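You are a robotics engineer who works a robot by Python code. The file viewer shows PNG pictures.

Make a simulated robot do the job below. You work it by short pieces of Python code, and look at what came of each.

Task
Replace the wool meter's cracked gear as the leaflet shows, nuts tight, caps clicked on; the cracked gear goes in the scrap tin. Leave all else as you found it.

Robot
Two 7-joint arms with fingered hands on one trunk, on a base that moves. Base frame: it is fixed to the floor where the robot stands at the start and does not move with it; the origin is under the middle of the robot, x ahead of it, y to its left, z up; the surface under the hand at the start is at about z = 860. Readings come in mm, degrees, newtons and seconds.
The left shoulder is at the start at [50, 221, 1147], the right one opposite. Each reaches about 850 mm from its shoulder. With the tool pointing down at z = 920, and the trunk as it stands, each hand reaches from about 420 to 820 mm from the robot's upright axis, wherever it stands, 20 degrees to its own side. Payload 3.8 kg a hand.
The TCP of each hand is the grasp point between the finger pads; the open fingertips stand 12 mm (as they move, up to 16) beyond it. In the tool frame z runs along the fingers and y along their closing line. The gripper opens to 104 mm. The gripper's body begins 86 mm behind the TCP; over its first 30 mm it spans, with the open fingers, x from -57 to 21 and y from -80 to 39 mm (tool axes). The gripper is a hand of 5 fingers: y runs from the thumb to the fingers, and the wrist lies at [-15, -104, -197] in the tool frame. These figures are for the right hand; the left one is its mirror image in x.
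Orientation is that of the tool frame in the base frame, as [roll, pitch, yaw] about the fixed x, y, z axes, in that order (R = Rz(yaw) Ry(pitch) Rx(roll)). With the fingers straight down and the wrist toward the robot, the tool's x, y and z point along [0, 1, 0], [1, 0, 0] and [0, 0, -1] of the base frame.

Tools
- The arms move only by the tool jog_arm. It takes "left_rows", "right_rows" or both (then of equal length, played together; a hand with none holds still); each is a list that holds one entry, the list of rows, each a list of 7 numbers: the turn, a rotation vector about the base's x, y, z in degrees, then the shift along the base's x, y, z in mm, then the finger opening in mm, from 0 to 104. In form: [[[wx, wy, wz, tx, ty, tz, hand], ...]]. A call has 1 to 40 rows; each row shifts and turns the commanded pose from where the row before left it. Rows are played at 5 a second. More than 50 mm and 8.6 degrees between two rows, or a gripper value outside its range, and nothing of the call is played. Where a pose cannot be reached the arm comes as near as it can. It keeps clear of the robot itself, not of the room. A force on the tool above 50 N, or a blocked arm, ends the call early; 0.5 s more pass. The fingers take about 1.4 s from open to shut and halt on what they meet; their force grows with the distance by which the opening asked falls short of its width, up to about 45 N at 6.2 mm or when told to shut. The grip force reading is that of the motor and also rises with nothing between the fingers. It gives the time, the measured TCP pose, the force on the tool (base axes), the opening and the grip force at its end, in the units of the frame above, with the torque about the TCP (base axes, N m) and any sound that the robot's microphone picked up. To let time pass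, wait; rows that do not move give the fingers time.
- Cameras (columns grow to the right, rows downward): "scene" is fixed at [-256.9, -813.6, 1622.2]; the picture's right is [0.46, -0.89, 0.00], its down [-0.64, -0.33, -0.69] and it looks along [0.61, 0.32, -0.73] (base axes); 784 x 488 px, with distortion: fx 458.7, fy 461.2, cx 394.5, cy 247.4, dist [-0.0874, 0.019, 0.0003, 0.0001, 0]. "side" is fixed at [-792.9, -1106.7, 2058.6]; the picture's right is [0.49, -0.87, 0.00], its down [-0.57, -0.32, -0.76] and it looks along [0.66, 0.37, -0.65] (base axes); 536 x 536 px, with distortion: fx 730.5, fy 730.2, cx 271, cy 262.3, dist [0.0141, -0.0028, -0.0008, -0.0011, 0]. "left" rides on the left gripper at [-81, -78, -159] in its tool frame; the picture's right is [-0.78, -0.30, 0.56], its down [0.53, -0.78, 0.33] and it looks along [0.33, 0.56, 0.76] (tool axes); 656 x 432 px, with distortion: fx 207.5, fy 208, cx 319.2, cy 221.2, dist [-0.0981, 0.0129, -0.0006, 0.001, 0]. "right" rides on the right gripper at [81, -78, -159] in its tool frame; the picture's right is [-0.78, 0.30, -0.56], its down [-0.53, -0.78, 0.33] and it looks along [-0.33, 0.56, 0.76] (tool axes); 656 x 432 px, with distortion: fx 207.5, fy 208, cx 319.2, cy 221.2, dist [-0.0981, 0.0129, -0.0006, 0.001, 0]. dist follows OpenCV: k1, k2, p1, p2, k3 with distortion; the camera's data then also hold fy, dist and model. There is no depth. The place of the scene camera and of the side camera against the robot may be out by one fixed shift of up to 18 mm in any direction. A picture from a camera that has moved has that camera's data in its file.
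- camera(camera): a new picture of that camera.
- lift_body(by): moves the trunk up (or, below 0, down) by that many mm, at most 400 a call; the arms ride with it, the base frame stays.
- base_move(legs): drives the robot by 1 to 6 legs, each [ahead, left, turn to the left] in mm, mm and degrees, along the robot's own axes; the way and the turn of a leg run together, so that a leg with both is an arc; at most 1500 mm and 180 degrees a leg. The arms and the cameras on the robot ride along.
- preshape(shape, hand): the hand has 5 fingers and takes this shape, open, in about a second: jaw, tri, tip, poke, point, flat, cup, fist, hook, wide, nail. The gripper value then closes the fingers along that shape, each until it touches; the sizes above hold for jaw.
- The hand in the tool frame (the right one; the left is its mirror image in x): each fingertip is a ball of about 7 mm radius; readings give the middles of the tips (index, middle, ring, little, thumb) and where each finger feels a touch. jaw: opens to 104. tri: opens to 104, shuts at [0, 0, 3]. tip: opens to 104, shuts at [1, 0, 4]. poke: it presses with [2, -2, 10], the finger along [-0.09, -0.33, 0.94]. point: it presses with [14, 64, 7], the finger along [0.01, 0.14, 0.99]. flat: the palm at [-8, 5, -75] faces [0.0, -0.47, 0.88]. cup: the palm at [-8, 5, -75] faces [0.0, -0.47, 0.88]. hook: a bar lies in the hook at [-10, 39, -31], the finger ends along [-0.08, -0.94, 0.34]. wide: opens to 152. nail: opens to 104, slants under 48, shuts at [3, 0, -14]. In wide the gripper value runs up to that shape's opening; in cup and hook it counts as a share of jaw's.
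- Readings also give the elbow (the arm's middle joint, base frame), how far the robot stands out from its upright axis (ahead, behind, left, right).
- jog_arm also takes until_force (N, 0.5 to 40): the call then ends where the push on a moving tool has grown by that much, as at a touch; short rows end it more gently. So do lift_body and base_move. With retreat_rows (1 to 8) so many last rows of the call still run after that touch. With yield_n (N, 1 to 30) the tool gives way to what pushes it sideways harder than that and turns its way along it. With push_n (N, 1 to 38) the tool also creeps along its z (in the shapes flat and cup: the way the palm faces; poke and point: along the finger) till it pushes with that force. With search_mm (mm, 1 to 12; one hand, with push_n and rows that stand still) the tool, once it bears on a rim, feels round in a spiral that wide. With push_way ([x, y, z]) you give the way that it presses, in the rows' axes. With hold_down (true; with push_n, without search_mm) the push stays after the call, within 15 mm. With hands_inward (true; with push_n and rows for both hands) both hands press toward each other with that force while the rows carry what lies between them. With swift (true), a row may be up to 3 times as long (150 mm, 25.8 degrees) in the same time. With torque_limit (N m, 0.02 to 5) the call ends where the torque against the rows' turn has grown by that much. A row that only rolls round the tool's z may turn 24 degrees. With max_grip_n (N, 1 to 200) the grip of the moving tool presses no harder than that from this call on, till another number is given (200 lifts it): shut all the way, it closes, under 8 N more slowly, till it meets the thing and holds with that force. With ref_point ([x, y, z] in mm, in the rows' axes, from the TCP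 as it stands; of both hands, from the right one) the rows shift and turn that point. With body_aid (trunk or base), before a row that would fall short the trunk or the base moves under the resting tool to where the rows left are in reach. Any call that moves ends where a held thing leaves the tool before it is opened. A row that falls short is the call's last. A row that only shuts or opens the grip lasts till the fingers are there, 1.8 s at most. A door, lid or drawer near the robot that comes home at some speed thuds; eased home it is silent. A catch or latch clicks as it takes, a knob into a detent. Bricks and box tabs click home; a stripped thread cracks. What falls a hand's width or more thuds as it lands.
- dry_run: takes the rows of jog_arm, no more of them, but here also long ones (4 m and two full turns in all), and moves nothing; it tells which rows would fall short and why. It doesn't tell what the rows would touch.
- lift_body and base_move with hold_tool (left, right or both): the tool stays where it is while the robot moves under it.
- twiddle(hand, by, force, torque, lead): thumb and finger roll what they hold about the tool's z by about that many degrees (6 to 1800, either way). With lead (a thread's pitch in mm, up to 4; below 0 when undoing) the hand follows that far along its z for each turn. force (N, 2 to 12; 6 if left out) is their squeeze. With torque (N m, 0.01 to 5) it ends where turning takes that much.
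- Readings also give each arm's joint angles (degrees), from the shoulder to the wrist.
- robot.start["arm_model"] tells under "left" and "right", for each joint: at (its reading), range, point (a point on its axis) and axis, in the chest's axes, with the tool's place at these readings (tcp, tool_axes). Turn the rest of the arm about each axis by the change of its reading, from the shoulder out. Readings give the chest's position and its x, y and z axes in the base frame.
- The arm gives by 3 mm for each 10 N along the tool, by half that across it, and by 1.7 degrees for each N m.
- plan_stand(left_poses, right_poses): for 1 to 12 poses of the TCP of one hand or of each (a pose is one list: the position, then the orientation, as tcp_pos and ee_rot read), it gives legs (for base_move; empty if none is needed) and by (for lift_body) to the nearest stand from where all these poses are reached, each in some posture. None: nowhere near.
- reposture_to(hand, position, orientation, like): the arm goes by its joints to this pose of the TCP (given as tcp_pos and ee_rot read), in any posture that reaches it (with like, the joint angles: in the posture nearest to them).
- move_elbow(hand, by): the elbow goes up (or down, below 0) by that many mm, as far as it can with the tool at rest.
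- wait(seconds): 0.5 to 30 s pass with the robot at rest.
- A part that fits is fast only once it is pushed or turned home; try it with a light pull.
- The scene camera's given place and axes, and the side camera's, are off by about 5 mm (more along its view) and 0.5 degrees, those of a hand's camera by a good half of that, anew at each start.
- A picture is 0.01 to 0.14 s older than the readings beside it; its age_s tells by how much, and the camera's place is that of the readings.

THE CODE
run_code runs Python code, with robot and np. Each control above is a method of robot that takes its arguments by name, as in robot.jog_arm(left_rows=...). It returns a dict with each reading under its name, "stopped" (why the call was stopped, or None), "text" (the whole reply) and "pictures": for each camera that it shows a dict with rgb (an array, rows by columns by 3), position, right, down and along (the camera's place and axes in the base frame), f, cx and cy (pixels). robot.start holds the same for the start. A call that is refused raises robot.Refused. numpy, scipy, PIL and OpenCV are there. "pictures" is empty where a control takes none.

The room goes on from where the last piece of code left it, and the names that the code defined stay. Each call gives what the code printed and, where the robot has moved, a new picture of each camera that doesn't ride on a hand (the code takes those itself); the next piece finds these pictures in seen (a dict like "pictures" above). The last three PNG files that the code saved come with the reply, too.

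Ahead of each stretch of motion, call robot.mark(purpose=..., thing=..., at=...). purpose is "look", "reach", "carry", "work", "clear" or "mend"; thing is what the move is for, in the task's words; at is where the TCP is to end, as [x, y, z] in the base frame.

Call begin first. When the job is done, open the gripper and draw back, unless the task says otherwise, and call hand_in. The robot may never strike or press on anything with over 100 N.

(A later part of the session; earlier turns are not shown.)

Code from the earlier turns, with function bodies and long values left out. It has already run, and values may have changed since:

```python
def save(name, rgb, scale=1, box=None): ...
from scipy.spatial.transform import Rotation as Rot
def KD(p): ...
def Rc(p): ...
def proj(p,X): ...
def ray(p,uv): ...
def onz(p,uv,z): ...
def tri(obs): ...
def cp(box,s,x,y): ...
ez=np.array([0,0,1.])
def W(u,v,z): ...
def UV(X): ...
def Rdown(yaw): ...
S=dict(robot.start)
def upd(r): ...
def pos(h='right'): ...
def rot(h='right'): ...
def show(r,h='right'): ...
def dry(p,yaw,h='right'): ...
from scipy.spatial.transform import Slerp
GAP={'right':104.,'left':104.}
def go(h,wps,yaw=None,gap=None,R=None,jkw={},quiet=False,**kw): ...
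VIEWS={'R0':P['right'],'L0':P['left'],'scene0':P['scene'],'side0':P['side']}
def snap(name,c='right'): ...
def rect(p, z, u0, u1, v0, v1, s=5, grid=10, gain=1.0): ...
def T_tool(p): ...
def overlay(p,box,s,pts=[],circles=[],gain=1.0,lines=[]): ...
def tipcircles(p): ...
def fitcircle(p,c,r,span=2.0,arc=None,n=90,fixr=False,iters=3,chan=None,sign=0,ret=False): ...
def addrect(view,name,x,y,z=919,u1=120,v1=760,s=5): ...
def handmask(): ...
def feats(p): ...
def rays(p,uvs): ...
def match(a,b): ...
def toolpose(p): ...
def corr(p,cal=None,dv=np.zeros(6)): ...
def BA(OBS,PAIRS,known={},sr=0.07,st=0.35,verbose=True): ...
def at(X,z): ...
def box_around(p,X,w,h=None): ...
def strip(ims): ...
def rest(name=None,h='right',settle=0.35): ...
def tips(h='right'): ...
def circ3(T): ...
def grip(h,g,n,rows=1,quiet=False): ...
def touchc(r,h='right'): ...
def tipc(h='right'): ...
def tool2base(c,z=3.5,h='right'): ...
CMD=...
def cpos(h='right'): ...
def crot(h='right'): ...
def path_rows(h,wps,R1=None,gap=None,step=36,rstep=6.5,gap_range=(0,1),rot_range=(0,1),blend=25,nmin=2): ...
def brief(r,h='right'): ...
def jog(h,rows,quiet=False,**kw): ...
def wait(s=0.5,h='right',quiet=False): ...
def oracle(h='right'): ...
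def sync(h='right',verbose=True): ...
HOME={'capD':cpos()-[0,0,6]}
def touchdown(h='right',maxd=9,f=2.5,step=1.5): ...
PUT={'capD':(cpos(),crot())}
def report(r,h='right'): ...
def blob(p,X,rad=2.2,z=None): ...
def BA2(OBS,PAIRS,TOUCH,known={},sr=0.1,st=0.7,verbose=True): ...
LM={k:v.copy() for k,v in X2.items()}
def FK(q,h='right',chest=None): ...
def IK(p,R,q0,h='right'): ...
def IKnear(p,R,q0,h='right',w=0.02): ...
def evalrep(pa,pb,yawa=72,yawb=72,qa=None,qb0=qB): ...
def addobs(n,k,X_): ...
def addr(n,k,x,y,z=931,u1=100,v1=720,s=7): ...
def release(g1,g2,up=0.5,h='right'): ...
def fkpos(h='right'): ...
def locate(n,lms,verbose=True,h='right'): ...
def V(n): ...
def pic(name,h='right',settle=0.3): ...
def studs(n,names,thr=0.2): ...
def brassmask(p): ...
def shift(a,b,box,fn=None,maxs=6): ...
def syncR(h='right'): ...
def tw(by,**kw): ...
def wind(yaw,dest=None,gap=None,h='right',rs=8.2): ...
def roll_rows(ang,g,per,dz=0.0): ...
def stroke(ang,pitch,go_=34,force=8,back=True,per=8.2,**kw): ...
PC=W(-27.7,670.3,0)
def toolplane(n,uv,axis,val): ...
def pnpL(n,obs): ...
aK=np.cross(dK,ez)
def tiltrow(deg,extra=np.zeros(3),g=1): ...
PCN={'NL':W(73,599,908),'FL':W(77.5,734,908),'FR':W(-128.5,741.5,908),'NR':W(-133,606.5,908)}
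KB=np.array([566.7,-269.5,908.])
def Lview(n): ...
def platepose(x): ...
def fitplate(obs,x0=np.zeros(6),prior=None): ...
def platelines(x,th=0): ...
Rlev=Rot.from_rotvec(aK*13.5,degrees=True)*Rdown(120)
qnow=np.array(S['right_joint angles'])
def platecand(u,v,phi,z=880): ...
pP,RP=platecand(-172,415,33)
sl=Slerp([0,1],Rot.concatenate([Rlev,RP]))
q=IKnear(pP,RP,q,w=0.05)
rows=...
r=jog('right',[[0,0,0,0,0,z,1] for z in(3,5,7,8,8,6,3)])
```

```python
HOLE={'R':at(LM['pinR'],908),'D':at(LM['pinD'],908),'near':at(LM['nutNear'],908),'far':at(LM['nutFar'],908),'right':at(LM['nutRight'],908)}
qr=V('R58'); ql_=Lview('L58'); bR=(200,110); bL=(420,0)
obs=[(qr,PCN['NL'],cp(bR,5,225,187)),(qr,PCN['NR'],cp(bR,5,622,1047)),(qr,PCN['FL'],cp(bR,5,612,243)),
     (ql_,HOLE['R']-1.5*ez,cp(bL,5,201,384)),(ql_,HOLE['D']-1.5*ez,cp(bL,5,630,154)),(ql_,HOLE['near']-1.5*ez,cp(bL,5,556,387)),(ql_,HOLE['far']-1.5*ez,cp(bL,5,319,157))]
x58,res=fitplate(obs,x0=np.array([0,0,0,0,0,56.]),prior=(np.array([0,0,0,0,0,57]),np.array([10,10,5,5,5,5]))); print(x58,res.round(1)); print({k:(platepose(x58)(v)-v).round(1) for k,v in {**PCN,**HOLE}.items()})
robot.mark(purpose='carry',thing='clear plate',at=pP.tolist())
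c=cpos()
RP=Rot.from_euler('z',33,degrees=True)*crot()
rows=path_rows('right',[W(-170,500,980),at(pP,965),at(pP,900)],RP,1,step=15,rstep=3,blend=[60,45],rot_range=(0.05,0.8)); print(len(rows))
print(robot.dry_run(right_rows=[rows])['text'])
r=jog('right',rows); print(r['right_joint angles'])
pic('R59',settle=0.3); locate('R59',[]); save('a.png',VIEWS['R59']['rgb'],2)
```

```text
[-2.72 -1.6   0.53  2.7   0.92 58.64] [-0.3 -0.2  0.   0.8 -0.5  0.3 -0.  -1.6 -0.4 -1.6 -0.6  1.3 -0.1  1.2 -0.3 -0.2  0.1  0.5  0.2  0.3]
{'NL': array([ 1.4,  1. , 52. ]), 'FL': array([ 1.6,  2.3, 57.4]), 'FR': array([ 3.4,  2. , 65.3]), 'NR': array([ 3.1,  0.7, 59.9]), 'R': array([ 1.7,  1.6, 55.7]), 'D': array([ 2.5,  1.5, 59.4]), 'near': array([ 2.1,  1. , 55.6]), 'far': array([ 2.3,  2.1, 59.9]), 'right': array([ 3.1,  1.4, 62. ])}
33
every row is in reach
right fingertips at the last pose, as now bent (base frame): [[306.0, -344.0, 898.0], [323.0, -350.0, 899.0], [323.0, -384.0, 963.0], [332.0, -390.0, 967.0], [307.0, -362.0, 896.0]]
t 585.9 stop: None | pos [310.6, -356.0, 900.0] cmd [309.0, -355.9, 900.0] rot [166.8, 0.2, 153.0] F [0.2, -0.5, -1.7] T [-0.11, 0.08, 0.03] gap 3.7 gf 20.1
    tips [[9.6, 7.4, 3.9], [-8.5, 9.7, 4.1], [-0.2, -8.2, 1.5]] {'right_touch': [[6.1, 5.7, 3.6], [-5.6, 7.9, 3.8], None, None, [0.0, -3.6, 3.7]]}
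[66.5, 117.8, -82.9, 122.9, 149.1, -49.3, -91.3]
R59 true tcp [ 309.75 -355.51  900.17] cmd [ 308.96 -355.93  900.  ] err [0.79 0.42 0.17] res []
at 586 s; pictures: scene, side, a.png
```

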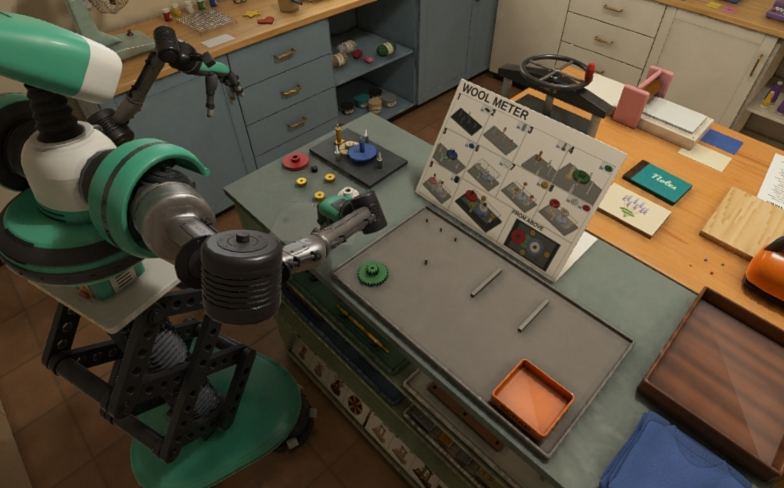

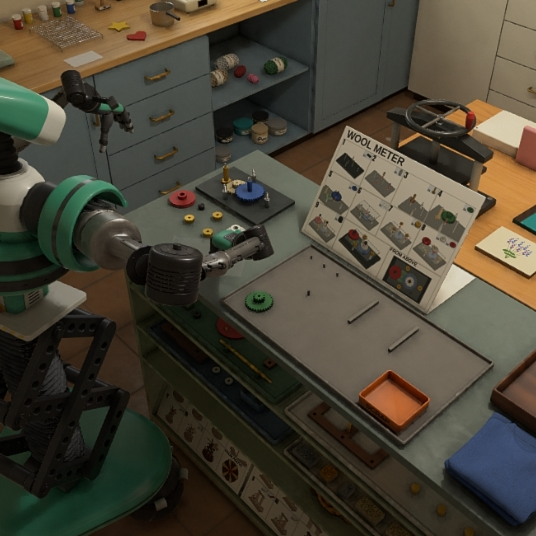

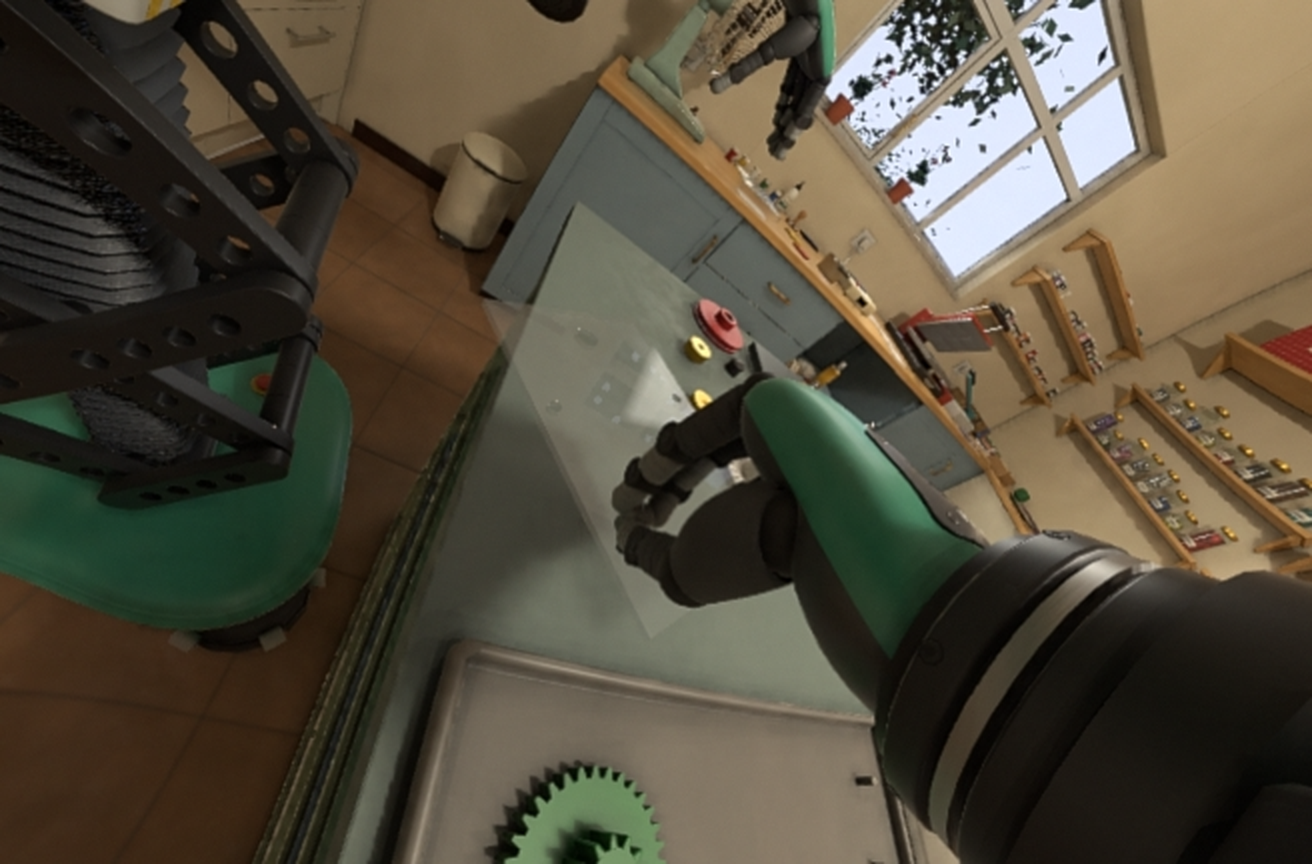

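```python
import inspect
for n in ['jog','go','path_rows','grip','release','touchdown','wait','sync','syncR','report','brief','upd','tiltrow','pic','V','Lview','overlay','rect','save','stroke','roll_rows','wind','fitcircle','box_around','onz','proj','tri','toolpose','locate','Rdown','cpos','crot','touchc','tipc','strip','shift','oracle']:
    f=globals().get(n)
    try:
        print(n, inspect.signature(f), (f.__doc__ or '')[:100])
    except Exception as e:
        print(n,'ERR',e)
print(CMD, GAP)
print({k:v for k,v in S.items() if k not in ('pictures','text')})
print(S.get('text'))
print(list(VIEWS.keys())[-12:])
```

```text
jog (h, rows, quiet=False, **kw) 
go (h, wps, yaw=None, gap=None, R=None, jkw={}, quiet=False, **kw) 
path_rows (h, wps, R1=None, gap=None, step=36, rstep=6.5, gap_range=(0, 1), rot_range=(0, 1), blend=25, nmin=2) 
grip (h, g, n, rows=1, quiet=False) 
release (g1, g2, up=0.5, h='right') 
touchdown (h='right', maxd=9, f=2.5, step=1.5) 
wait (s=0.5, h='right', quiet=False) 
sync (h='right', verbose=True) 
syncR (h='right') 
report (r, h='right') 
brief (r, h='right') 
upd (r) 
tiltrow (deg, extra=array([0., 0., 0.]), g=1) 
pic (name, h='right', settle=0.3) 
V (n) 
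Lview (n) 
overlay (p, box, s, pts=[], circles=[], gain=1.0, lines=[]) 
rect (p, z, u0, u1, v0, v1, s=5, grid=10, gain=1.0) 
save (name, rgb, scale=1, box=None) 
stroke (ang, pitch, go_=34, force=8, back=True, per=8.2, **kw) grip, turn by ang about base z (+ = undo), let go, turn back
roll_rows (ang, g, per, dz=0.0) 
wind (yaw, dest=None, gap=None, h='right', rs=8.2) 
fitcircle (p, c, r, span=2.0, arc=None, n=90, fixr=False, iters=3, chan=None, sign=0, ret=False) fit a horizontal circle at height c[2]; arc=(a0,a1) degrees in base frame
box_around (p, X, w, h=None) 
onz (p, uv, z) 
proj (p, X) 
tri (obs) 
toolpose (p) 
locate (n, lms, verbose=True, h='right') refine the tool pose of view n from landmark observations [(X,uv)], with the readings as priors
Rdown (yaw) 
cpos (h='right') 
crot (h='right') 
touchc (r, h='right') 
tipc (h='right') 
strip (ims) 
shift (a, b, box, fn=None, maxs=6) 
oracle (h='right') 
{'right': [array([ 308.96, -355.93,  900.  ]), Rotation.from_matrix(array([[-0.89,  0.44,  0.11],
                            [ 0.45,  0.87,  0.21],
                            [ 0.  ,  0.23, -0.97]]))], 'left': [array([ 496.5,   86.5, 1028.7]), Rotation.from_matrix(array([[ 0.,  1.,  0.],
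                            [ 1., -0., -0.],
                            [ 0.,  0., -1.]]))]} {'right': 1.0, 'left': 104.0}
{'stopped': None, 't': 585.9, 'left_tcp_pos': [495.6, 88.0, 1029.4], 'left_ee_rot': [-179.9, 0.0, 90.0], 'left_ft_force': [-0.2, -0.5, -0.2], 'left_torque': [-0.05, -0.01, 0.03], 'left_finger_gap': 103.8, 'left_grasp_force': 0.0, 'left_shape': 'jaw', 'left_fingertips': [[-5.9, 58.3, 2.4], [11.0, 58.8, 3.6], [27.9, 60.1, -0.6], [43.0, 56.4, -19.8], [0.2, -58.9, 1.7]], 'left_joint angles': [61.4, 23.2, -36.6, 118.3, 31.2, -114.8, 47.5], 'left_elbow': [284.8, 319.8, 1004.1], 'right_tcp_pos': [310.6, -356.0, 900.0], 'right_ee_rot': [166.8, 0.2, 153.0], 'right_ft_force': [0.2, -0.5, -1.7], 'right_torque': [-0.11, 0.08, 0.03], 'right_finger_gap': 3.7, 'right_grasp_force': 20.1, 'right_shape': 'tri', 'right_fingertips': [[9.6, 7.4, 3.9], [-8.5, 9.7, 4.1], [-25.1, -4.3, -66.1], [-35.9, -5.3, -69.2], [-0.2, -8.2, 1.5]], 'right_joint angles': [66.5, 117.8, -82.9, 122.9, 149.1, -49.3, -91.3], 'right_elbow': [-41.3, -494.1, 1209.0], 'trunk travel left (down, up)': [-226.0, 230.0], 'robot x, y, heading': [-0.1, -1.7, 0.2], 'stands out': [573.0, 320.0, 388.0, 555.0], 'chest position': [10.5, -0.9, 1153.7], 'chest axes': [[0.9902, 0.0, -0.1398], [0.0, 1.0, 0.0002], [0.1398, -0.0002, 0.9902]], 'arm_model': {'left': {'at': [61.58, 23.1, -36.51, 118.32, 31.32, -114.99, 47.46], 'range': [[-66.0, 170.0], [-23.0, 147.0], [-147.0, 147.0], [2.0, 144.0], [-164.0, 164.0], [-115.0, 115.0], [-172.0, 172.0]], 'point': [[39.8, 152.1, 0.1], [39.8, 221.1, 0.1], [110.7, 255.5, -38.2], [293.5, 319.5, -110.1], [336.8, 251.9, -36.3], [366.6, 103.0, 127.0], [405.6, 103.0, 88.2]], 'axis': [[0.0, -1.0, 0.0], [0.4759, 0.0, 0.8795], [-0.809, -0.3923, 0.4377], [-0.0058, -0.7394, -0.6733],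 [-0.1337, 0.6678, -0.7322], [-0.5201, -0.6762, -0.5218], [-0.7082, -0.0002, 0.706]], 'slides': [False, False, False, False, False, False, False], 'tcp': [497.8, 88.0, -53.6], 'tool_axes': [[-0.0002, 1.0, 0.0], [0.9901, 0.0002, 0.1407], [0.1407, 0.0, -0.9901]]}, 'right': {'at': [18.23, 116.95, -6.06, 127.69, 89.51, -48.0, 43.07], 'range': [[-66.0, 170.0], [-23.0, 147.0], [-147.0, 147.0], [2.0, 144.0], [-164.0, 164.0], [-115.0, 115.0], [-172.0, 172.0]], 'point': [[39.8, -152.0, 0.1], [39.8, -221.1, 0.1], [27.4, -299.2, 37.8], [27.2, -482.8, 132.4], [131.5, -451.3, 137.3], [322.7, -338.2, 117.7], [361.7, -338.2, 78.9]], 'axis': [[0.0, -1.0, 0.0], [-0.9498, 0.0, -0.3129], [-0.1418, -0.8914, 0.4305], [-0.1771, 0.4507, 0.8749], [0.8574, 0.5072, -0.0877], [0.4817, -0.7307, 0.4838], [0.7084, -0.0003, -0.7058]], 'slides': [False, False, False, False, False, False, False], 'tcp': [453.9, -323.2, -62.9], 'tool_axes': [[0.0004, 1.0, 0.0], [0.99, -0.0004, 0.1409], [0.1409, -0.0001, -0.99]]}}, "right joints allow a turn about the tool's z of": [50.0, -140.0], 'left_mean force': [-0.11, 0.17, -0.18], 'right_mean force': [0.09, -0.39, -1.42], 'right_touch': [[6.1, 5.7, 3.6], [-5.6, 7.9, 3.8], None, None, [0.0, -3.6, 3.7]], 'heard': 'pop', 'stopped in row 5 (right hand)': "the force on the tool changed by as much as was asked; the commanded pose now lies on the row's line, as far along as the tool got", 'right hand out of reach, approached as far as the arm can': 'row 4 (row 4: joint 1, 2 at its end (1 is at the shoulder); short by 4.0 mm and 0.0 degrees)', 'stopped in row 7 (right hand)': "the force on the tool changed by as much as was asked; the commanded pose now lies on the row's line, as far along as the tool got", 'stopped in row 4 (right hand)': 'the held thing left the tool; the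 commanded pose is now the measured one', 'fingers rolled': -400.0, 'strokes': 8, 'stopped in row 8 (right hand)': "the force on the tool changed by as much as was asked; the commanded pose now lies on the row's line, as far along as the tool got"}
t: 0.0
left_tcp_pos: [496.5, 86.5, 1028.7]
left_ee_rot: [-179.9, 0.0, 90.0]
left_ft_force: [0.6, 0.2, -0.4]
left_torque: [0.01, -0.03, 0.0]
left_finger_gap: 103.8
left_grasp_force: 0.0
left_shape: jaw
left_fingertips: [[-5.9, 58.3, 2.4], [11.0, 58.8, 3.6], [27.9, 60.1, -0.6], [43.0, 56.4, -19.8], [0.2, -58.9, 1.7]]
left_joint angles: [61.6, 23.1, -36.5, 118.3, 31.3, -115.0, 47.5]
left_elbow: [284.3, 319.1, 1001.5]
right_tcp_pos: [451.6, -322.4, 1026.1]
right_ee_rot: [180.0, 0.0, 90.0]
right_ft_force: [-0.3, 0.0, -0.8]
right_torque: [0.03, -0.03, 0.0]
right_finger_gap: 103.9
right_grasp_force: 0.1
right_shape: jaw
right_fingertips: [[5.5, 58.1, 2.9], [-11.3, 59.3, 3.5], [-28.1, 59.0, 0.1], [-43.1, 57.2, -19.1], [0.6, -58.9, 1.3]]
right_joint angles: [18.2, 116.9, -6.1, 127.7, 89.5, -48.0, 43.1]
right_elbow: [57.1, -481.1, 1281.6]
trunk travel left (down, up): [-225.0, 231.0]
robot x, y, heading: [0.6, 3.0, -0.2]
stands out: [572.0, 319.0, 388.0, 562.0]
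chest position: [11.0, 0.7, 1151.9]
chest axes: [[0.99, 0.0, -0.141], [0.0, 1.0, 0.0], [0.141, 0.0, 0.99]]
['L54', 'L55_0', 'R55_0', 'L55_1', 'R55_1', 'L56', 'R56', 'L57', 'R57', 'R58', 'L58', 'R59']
at 586 s; pictures: none, as the robot has not moved
```

```python
import types
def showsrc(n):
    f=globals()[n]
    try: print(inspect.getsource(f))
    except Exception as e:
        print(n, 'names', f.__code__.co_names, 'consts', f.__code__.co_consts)
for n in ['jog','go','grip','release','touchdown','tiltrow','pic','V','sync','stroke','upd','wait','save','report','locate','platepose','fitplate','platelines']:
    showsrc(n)
sc=robot.camera(camera='scene')['pictures']['scene']
save('sc',sc['rgb'],2,box=(200,60,680,380))
save('r59',VIEWS['R59']['rgb'],2)
```

```text
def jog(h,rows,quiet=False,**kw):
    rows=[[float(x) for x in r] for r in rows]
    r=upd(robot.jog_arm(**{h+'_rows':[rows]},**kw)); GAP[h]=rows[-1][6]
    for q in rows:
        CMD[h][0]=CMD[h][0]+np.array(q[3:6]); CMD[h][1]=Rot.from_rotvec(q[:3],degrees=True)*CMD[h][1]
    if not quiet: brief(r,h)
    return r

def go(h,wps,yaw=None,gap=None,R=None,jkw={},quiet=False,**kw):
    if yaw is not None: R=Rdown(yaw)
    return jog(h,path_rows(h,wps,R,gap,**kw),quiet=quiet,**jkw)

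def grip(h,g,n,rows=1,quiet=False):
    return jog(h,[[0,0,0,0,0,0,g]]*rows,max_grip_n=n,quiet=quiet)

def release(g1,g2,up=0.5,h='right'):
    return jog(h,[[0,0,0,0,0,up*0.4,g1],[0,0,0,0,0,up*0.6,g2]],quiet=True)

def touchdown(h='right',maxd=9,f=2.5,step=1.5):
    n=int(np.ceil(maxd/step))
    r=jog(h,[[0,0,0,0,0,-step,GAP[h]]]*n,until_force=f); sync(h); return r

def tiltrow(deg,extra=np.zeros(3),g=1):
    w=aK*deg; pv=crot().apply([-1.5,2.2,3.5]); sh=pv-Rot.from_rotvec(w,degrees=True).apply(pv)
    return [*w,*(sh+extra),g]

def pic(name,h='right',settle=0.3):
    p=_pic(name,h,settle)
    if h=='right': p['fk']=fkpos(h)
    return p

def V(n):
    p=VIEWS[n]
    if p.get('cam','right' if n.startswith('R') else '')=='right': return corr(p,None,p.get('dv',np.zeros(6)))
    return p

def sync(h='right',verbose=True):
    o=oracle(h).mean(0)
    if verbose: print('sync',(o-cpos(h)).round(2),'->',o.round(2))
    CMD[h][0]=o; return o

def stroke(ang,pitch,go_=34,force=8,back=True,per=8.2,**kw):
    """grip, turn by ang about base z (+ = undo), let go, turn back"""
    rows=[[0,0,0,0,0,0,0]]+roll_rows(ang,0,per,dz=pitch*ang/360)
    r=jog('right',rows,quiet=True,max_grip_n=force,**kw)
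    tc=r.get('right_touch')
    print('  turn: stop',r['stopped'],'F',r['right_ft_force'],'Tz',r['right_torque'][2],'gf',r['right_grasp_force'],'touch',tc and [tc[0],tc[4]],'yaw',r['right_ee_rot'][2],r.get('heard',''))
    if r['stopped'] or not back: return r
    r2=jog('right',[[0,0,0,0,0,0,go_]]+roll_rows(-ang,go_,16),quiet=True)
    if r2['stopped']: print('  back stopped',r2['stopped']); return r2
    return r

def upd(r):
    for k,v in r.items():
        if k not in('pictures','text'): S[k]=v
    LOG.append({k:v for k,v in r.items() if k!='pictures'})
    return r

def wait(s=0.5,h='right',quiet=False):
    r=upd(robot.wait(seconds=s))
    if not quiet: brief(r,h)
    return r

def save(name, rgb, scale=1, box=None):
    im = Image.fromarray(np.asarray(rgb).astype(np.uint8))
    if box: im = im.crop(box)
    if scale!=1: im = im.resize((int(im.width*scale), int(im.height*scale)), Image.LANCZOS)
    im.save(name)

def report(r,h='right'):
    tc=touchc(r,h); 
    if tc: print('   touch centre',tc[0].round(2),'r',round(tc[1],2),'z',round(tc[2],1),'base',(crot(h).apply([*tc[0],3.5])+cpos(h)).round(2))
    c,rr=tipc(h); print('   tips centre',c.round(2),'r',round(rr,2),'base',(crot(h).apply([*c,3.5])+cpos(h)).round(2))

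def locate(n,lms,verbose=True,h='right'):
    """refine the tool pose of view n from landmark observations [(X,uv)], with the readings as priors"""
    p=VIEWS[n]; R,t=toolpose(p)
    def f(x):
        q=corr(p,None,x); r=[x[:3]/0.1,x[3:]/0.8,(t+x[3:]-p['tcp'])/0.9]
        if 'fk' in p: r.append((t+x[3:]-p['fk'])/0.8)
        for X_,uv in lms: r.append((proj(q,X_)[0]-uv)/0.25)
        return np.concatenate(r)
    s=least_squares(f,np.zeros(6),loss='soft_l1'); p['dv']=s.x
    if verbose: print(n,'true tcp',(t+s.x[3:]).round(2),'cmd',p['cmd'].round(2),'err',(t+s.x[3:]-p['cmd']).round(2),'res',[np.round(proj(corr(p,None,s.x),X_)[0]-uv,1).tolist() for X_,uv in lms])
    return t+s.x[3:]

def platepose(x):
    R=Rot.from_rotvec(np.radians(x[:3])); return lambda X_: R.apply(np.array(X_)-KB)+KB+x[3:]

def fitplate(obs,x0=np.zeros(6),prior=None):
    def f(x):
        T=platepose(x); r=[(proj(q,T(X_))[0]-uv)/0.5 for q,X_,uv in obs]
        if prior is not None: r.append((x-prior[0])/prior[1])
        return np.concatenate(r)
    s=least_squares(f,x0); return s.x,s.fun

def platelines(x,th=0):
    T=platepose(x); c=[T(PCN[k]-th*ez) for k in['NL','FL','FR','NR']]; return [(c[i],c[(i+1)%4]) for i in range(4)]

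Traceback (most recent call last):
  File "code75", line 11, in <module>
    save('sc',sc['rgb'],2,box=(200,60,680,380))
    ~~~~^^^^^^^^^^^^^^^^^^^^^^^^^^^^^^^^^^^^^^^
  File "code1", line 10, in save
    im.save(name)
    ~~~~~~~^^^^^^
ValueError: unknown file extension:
at 586 s; pictures: none, as the robot has not moved
```

```python
save('sc.png',sc['rgb'],2,box=(200,60,680,380))
save('r59.png',VIEWS['R59']['rgb'],2)
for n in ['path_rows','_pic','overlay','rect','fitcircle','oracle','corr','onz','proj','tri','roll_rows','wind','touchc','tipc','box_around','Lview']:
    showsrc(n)
```

```text
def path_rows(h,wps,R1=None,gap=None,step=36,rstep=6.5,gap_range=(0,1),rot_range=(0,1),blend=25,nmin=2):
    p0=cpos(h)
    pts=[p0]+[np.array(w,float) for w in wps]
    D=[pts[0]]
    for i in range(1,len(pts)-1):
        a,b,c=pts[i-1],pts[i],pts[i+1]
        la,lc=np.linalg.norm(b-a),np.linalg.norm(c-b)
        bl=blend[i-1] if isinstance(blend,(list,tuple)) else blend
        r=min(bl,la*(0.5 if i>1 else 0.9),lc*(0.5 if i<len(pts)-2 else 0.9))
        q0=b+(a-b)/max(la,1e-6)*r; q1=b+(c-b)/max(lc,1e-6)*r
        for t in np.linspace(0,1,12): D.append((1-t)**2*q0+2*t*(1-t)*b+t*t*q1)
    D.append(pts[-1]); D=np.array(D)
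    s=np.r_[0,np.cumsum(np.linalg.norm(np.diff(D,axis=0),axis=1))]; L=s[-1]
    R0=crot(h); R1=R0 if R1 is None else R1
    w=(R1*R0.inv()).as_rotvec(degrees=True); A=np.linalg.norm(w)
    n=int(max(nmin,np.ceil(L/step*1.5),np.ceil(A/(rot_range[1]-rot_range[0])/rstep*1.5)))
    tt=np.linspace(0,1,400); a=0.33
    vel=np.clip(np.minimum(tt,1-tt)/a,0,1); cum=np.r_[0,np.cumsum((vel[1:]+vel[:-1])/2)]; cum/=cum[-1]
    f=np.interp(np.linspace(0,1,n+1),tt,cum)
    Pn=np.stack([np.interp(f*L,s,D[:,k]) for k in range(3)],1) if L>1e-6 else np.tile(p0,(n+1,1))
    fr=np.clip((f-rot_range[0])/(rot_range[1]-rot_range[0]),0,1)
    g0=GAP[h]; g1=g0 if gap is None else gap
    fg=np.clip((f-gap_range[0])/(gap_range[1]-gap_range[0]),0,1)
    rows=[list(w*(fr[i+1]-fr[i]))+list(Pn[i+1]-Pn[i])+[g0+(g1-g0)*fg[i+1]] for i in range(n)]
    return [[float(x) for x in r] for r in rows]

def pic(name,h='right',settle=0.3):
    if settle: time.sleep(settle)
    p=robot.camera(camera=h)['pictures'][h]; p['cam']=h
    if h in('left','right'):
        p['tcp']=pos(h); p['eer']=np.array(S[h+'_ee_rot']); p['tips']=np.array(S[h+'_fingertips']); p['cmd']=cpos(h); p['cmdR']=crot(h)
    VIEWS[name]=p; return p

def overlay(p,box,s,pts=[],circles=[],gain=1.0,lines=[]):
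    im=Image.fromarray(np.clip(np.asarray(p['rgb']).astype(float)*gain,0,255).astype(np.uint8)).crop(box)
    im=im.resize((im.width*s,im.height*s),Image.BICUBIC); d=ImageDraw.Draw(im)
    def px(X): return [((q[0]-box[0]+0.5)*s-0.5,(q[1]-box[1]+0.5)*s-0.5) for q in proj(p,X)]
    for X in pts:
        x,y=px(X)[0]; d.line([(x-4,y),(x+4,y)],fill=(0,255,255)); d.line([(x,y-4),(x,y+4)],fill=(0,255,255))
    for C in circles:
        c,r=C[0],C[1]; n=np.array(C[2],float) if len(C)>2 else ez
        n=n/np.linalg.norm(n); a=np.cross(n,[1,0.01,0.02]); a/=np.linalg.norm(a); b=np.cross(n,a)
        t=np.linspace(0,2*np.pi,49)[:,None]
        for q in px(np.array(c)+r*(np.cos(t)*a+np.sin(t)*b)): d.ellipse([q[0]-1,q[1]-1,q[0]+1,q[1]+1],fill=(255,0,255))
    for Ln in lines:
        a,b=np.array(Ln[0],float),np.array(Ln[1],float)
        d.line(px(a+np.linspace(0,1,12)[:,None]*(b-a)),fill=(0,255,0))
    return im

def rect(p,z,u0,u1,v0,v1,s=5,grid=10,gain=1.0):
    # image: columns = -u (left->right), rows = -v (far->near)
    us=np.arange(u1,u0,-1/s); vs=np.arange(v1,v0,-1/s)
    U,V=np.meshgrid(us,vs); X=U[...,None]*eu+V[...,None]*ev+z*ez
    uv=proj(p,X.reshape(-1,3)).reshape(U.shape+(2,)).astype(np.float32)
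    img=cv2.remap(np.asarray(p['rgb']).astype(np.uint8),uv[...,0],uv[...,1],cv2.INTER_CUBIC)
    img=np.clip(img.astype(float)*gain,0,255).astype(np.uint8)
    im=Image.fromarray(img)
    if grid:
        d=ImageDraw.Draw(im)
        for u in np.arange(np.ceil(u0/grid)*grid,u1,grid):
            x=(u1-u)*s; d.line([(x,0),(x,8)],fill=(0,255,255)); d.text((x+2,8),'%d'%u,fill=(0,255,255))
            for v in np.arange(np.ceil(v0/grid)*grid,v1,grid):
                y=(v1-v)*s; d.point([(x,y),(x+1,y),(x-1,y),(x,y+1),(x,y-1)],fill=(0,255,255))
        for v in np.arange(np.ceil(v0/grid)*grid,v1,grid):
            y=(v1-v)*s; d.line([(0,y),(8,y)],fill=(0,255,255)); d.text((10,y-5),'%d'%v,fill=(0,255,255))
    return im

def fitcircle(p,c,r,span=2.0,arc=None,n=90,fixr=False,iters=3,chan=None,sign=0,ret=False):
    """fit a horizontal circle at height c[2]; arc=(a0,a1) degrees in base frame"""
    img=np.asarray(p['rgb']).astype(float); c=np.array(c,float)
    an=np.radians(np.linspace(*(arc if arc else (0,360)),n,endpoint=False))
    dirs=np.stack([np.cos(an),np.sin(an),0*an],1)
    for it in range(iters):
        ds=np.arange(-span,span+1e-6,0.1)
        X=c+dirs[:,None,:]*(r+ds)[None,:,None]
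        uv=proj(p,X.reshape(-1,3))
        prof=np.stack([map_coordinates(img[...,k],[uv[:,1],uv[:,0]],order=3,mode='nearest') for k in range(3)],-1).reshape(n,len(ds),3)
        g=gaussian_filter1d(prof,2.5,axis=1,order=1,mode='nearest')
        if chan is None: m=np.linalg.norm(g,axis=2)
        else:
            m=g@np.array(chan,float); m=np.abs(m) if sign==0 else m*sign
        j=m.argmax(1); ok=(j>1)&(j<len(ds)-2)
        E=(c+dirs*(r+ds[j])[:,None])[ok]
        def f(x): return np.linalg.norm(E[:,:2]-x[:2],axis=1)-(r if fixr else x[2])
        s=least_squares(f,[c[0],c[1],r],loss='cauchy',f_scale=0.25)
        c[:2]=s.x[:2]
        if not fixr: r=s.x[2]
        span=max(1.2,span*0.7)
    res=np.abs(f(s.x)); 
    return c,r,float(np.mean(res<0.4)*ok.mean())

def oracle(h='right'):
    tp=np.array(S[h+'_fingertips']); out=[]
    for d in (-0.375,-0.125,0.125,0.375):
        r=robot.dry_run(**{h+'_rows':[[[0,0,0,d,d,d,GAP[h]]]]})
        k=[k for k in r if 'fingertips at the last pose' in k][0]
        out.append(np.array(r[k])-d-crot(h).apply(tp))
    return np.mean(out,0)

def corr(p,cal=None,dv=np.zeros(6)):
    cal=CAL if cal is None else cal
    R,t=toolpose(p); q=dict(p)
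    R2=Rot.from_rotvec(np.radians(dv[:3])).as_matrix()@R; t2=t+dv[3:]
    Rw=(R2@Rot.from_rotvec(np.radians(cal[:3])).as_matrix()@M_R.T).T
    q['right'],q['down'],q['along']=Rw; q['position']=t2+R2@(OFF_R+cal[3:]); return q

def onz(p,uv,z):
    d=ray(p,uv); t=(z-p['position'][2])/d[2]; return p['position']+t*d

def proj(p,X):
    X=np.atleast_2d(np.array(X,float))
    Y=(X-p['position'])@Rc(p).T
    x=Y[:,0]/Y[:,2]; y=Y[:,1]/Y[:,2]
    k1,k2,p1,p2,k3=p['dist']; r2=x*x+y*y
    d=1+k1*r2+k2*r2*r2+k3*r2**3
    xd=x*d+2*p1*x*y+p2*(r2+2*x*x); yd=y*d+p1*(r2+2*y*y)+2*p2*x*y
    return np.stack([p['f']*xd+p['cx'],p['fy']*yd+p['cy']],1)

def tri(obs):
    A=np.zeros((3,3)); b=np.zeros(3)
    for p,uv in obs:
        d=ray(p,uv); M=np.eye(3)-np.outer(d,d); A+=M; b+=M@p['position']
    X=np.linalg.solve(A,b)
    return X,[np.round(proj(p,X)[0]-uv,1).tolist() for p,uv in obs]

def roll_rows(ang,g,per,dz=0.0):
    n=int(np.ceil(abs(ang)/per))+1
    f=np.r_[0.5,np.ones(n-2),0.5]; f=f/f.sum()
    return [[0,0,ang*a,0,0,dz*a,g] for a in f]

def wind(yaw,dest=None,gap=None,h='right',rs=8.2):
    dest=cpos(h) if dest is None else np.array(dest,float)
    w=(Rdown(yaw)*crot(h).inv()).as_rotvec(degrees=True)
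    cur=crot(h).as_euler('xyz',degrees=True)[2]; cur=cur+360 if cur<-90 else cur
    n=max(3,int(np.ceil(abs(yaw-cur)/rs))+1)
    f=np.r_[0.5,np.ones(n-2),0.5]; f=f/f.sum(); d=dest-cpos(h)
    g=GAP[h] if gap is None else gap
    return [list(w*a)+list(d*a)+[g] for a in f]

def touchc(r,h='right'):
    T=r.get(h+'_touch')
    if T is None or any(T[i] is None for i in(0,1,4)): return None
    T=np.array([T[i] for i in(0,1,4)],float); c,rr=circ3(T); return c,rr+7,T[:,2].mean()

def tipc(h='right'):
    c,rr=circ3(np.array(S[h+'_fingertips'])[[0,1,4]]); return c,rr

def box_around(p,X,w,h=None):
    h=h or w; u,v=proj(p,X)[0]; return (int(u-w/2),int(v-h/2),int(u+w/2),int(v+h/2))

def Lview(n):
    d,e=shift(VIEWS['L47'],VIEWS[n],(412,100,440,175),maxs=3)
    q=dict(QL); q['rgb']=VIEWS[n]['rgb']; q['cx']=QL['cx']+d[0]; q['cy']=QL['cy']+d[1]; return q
at 586 s; pictures: sc.png, r59.png
```

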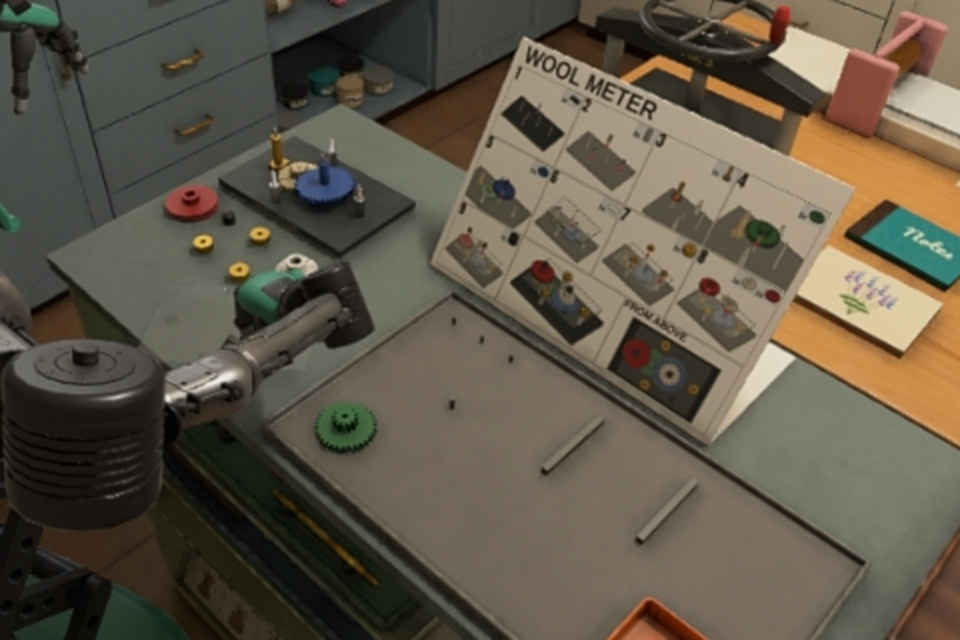

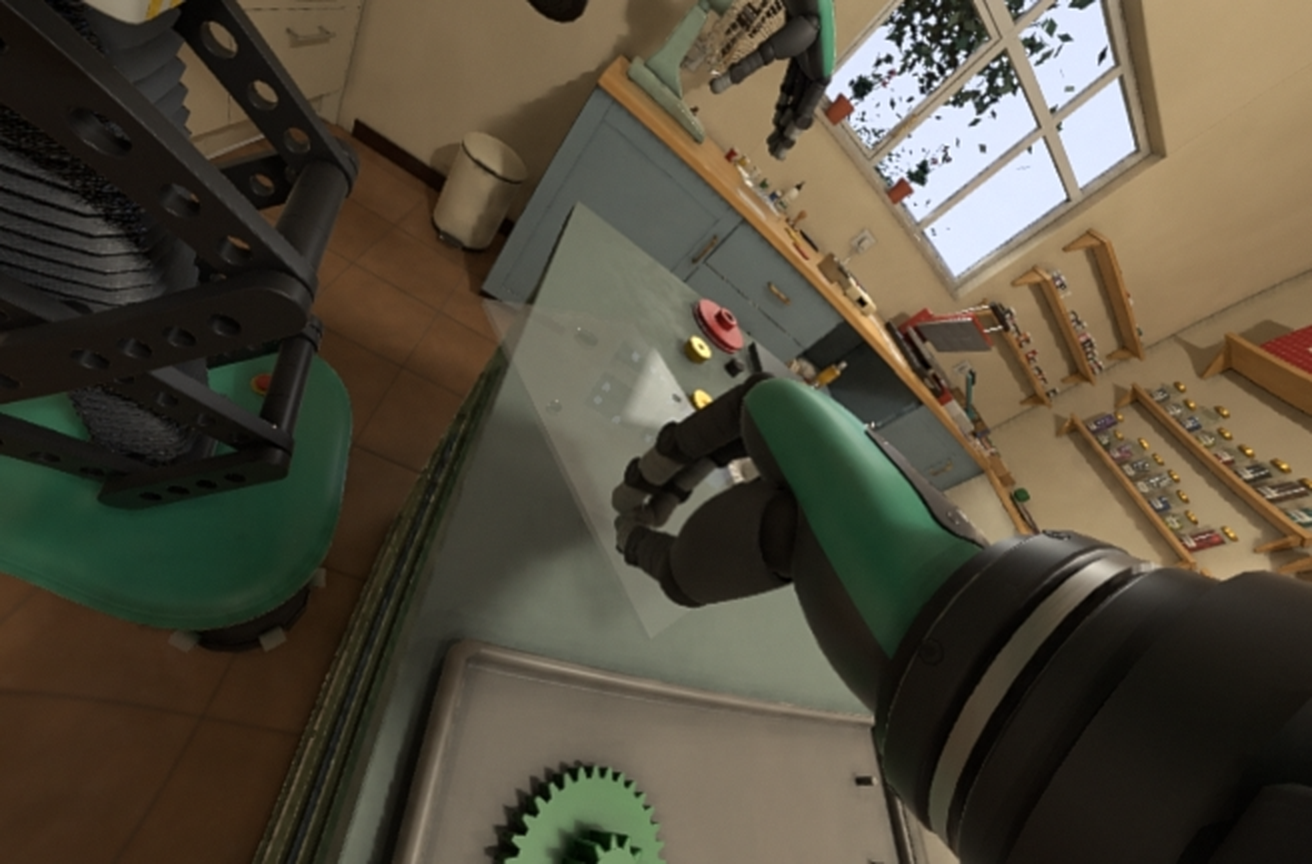

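```python
print(PCN,KB,PC,HOLE)
print(x58)
q58=V('R58'); q59=V('R59')
def relT(n0,n1):
    a,b=VIEWS[n0],VIEWS[n1]
    Rr=b['cmdR']*a['cmdR'].inv()
    return lambda X: Rr.apply(np.array(X)-a['cmd'])+b['cmd']
T=relT('R58','R59'); P=platepose(x58)
cs={k:T(P(PCN[k])) for k in PCN}
for k in cs: print(k,cs[k].round(1),np.round(UV(cs[k]),1))
ks=['NL','FL','FR','NR']
lines=[(cs[ks[i]],cs[ks[(i+1)%4]]) for i in range(4)]
fl=[(at(a,860.3),at(b,860.3)) for a,b in lines]
overlay(q59,(200,110,420,340),5,lines=lines).save('a.png')
overlay(sc,(200,130,440,330),5,lines=lines+fl).save('b.png')
for k,v in PUT.items(): print(k,v)
```

```text
{'NL': array([ 592.24, -115.67,  908.  ]), 'FL': array([ 722.02, -153.11,  908.  ]), 'FR': array([ 665.5 , -351.35,  908.  ]), 'NR': array([ 535.72, -313.91,  908.  ])} [ 566.7 -269.5  908. ] [ 628.93 -233.48    0.  ] {'R': array([ 650.4, -158.3,  908. ]), 'D': array([ 624.1, -251.5,  908. ]), 'near': array([ 582.3 , -195.85,  908.  ]), 'far': array([ 688. , -225.8,  908. ]), 'right': array([ 605.4, -316.9,  908. ])}
[-2.72 -1.6   0.53  2.7   0.92 58.64]
NL [ 249.5 -209.9  882.1] [-122.6  302.2  882.1]
FL [ 378.3 -169.4  887.5] [-44.2 412.1 887.5]
FR [ 440.5 -365.8  895.3] [-211.8  531.9  895.3]
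NR [ 311.7 -406.3  890. ] [-290.1  422.   890. ]
capD (array([ 527.23, -150.12,  872.37]), Rotation.from_matrix(array([[ 0.31,  0.95,  0.  ],
                            [ 0.95, -0.31, -0.  ],
                            [ 0.  ,  0.01, -1.  ]])))
capR (array([ 458.66, -357.23,  874.5 ]), Rotation.from_matrix(array([[ 0.31,  0.95,  0.  ],
                            [ 0.95, -0.31, -0.  ],
                            [ 0.  ,  0.  , -1.  ]])))
dial (array([ 477.38, -293.87,  882.27]), Rotation.from_matrix(array([[ 0.31,  0.95,  0.  ],
                            [ 0.95, -0.31, -0.  ],
                            [ 0.  ,  0.  , -1.  ]])))
red (array([533.75, -87.49, 883.99]), Rotation.from_matrix(array([[ 0.31,  0.95,  0.  ],
                            [ 0.95, -0.31, -0.  ],
                            [ 0.  ,  0.  , -1.  ]])))
nutNear (array([ 512.05, -213.88,  876.74]), Rotation.from_matrix(array([[-0.57,  0.82,  0.  ],
                            [ 0.82,  0.57,  0.  ],
                            [-0.  ,  0.  , -1.  ]])))
nutFar (array([ 464.44, -155.94,  873.72]), Rotation.from_matrix(array([[-0.17,  0.98,  0.  ],
                            [ 0.98,  0.17,  0.  ],
                            [ 0.  ,  0.  , -1.  ]])))
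nutRight (array([ 438.34, -231.63,  872.6 ]), Rotation.from_matrix(array([[-0.26,  0.97,  0.  ],
                            [ 0.97,  0.26,  0.  ],
                            [ 0.  ,  0.  , -1.  ]])))
at 586 s; pictures: a.png, b.png
```

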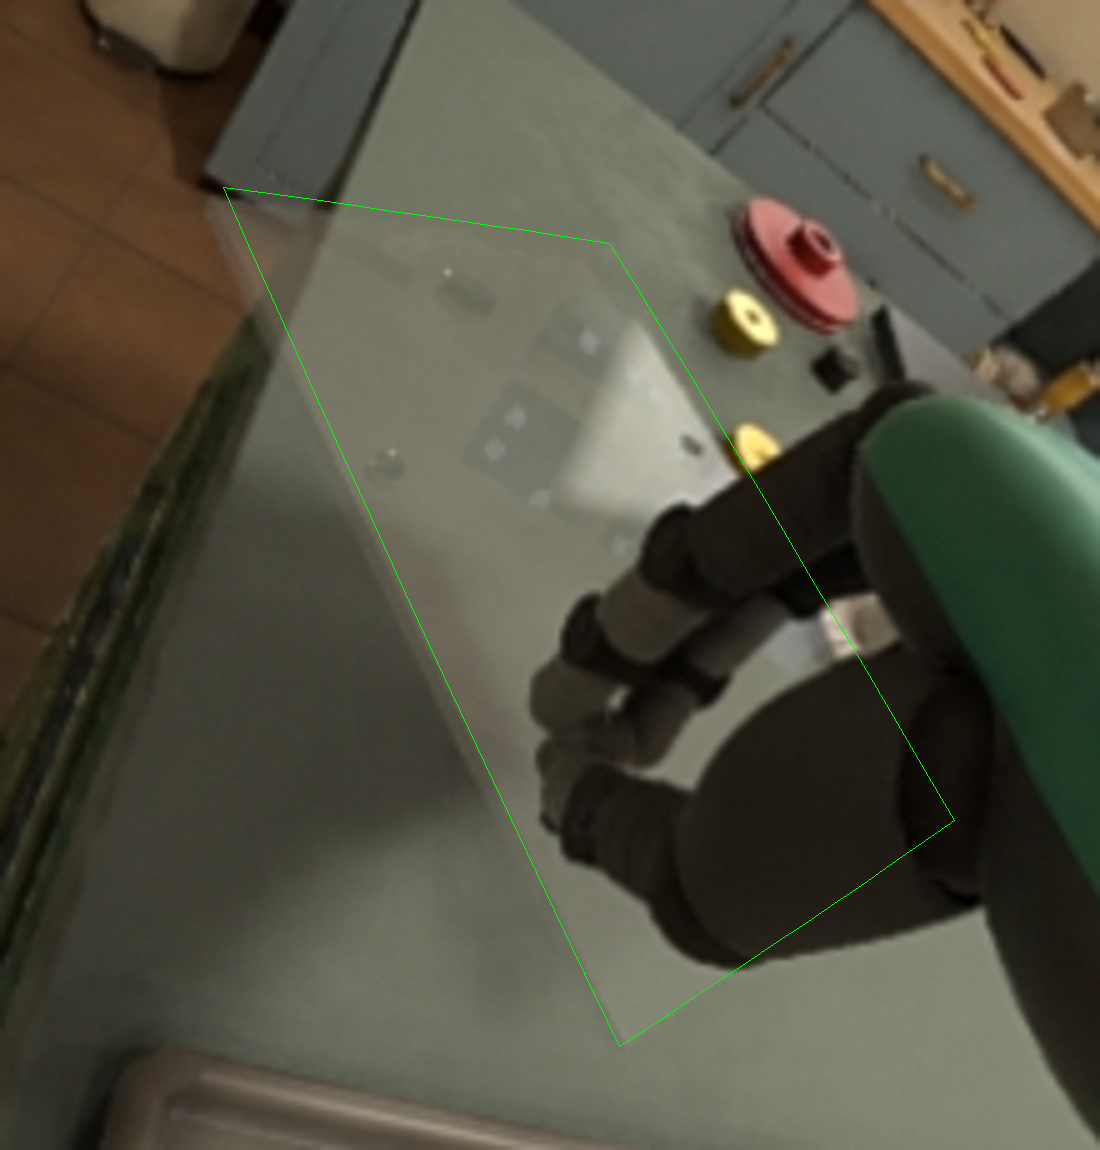

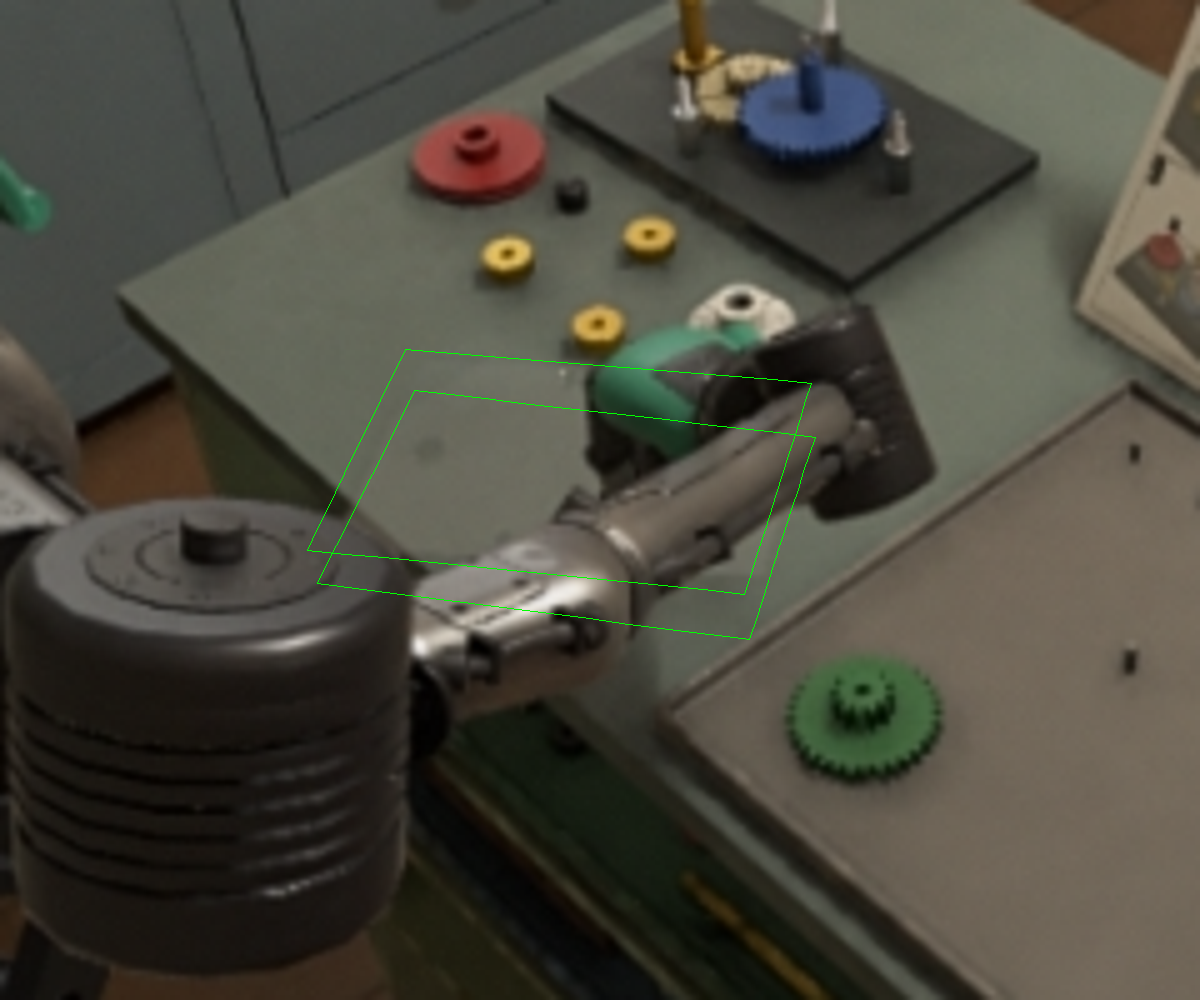

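```python
h='right'
robot.mark(purpose='carry',thing='clear plate',at=[309,-356,879])
r=jog(h,[[0,0,0,0,0,-3,1],[0,0,0,0,0,-5,1],[0,0,0,0,0,-4,1],[0,0,0,0,0,-3,1],[0,0,0,0,0,-2,1],[0,0,0,0,0,-2,1]],until_force=3.0)
sync()
print(cpos(), r['right_torque'], r['right_touch'])
```

```text
t 587.4 stop: None | pos [310.2, -356.1, 881.9] cmd [309.0, -355.9, 881.0] rot [166.8, 0.1, 153.0] F [0.0, 0.8, -1.3] T [-0.03, 0.08, 0.01] gap 3.7 gf 20.4
    tips [[9.6, 7.4, 3.9], [-8.5, 9.7, 4.1], [-0.2, -8.2, 1.5]] {'right_touch': [[5.1, 6.6, 4.4], [-6.2, 8.6, 4.4], None, None, [-0.2, -3.7, 3.0]]}
sync [1.19 0.7  0.26] -> [ 310.15 -355.23  881.26]
[ 310.15 -355.23  881.26] [-0.03, 0.08, 0.01] [[5.1, 6.6, 4.4], [-6.2, 8.6, 4.4], None, None, [-0.2, -3.7, 3.0]]
at 587 s; pictures: scene, side
```

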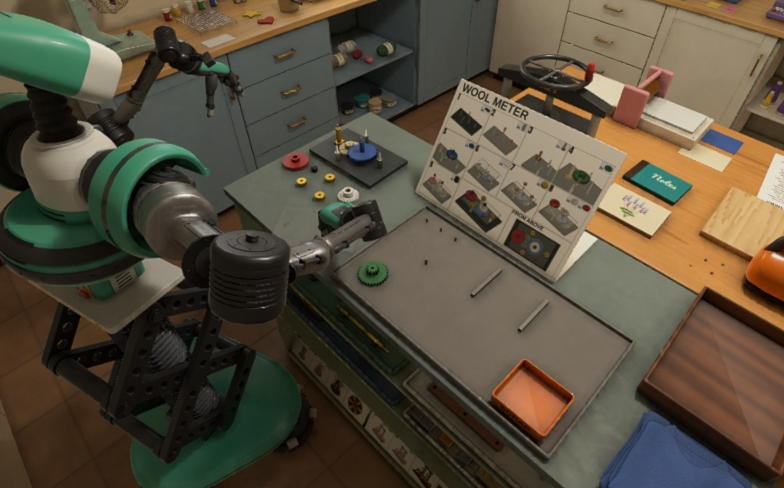

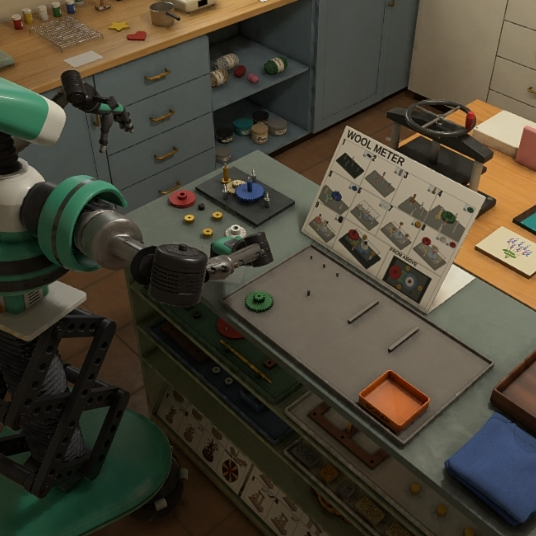

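```python
aK0=aK.copy()
w=(Rdown(153)*crot().inv()).as_rotvec(degrees=True); print(w,np.linalg.norm(w),aK0)
A=np.linalg.norm(w); aK=-w/A
def tiltrows(degs,extras,g=1):
    R=crot(); rows=[]
    for d,e in zip(degs,extras):
        w=aK*d; pv=R.apply([-1.5,2.2,3.5]); Q=Rot.from_rotvec(w,degrees=True)
        rows.append([*w,*(pv-Q.apply(pv)+np.array(e,float)),g]); R=Q*R
    return [[float(x) for x in r] for r in rows]
rows=tiltrows([-A*f for f in (0.2,0.3,0.3,0.2)],[[0,0,-0.8],[0,0,-0.8],[0,0,-0.5],[0,0,-0.2]])
print(robot.dry_run(right_rows=[rows])['text'])
r=jog(h,rows,until_force=6); sync(); report(r)
r=wait(0.5)
p=pic('R60')
overlay(V('R60'),(200,110,420,340),5).save('a.png')
```

```text
[-11.94   6.08   0.  ] 13.400000000000004 [ 0.5  -0.87  0.  ]
every row is in reach
right fingertips at the last pose, as now bent (base frame): [[306.0, -344.0, 875.0], [323.0, -350.0, 875.0], [331.0, -370.0, 945.0], [340.0, -375.0, 950.0], [307.0, -362.0, 877.0]]
t 588.8 stop: None | pos [311.1, -355.3, 879.9] cmd [310.5, -354.6, 879.6] rot [179.8, 0.4, 153.0] F [0.6, -0.3, 0.3] T [0.06, -0.06, -0.03] gap 3.9 gf 20.3
    tips [[11.2, 6.7, 4.0], [-8.5, 9.7, 4.1], [-0.4, -9.2, 2.4]] {'right_touch': [[5.7, 5.3, 3.2], [-4.5, 7.0, 6.3], None, None, [-0.2, -4.8, 2.1]]}
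sync [ 0.12 -0.04  0.08] -> [ 310.61 -354.59  879.64]
   touch centre [-0.11  1.92] r 6.72 z 3.9 base [ 311.57 -352.93  876.14]
   tips centre [0.46 2.35] r 4.59 base [ 311.27 -352.29  876.14]
t 589.3 stop: None | pos [311.4, -355.4, 879.6] cmd [310.6, -354.6, 879.6] rot [179.8, 0.5, 153.0] F [0.4, -1.0, -1.0] T [0.14, -0.05, -0.03] gap 3.5 gf 20.3
    tips [[9.7, 6.2, 4.9], [-8.5, 9.7, 4.1], [-0.4, -9.2, 2.4]] {'right_mean force': [0.09, -0.07, -0.41], 'right_touch': [[6.6, 4.4, 4.4], [-5.2, 6.9, 8.2], None, None, [0.4, -5.2, 1.9]]}
at 589 s; pictures: scene, side, a.png
```

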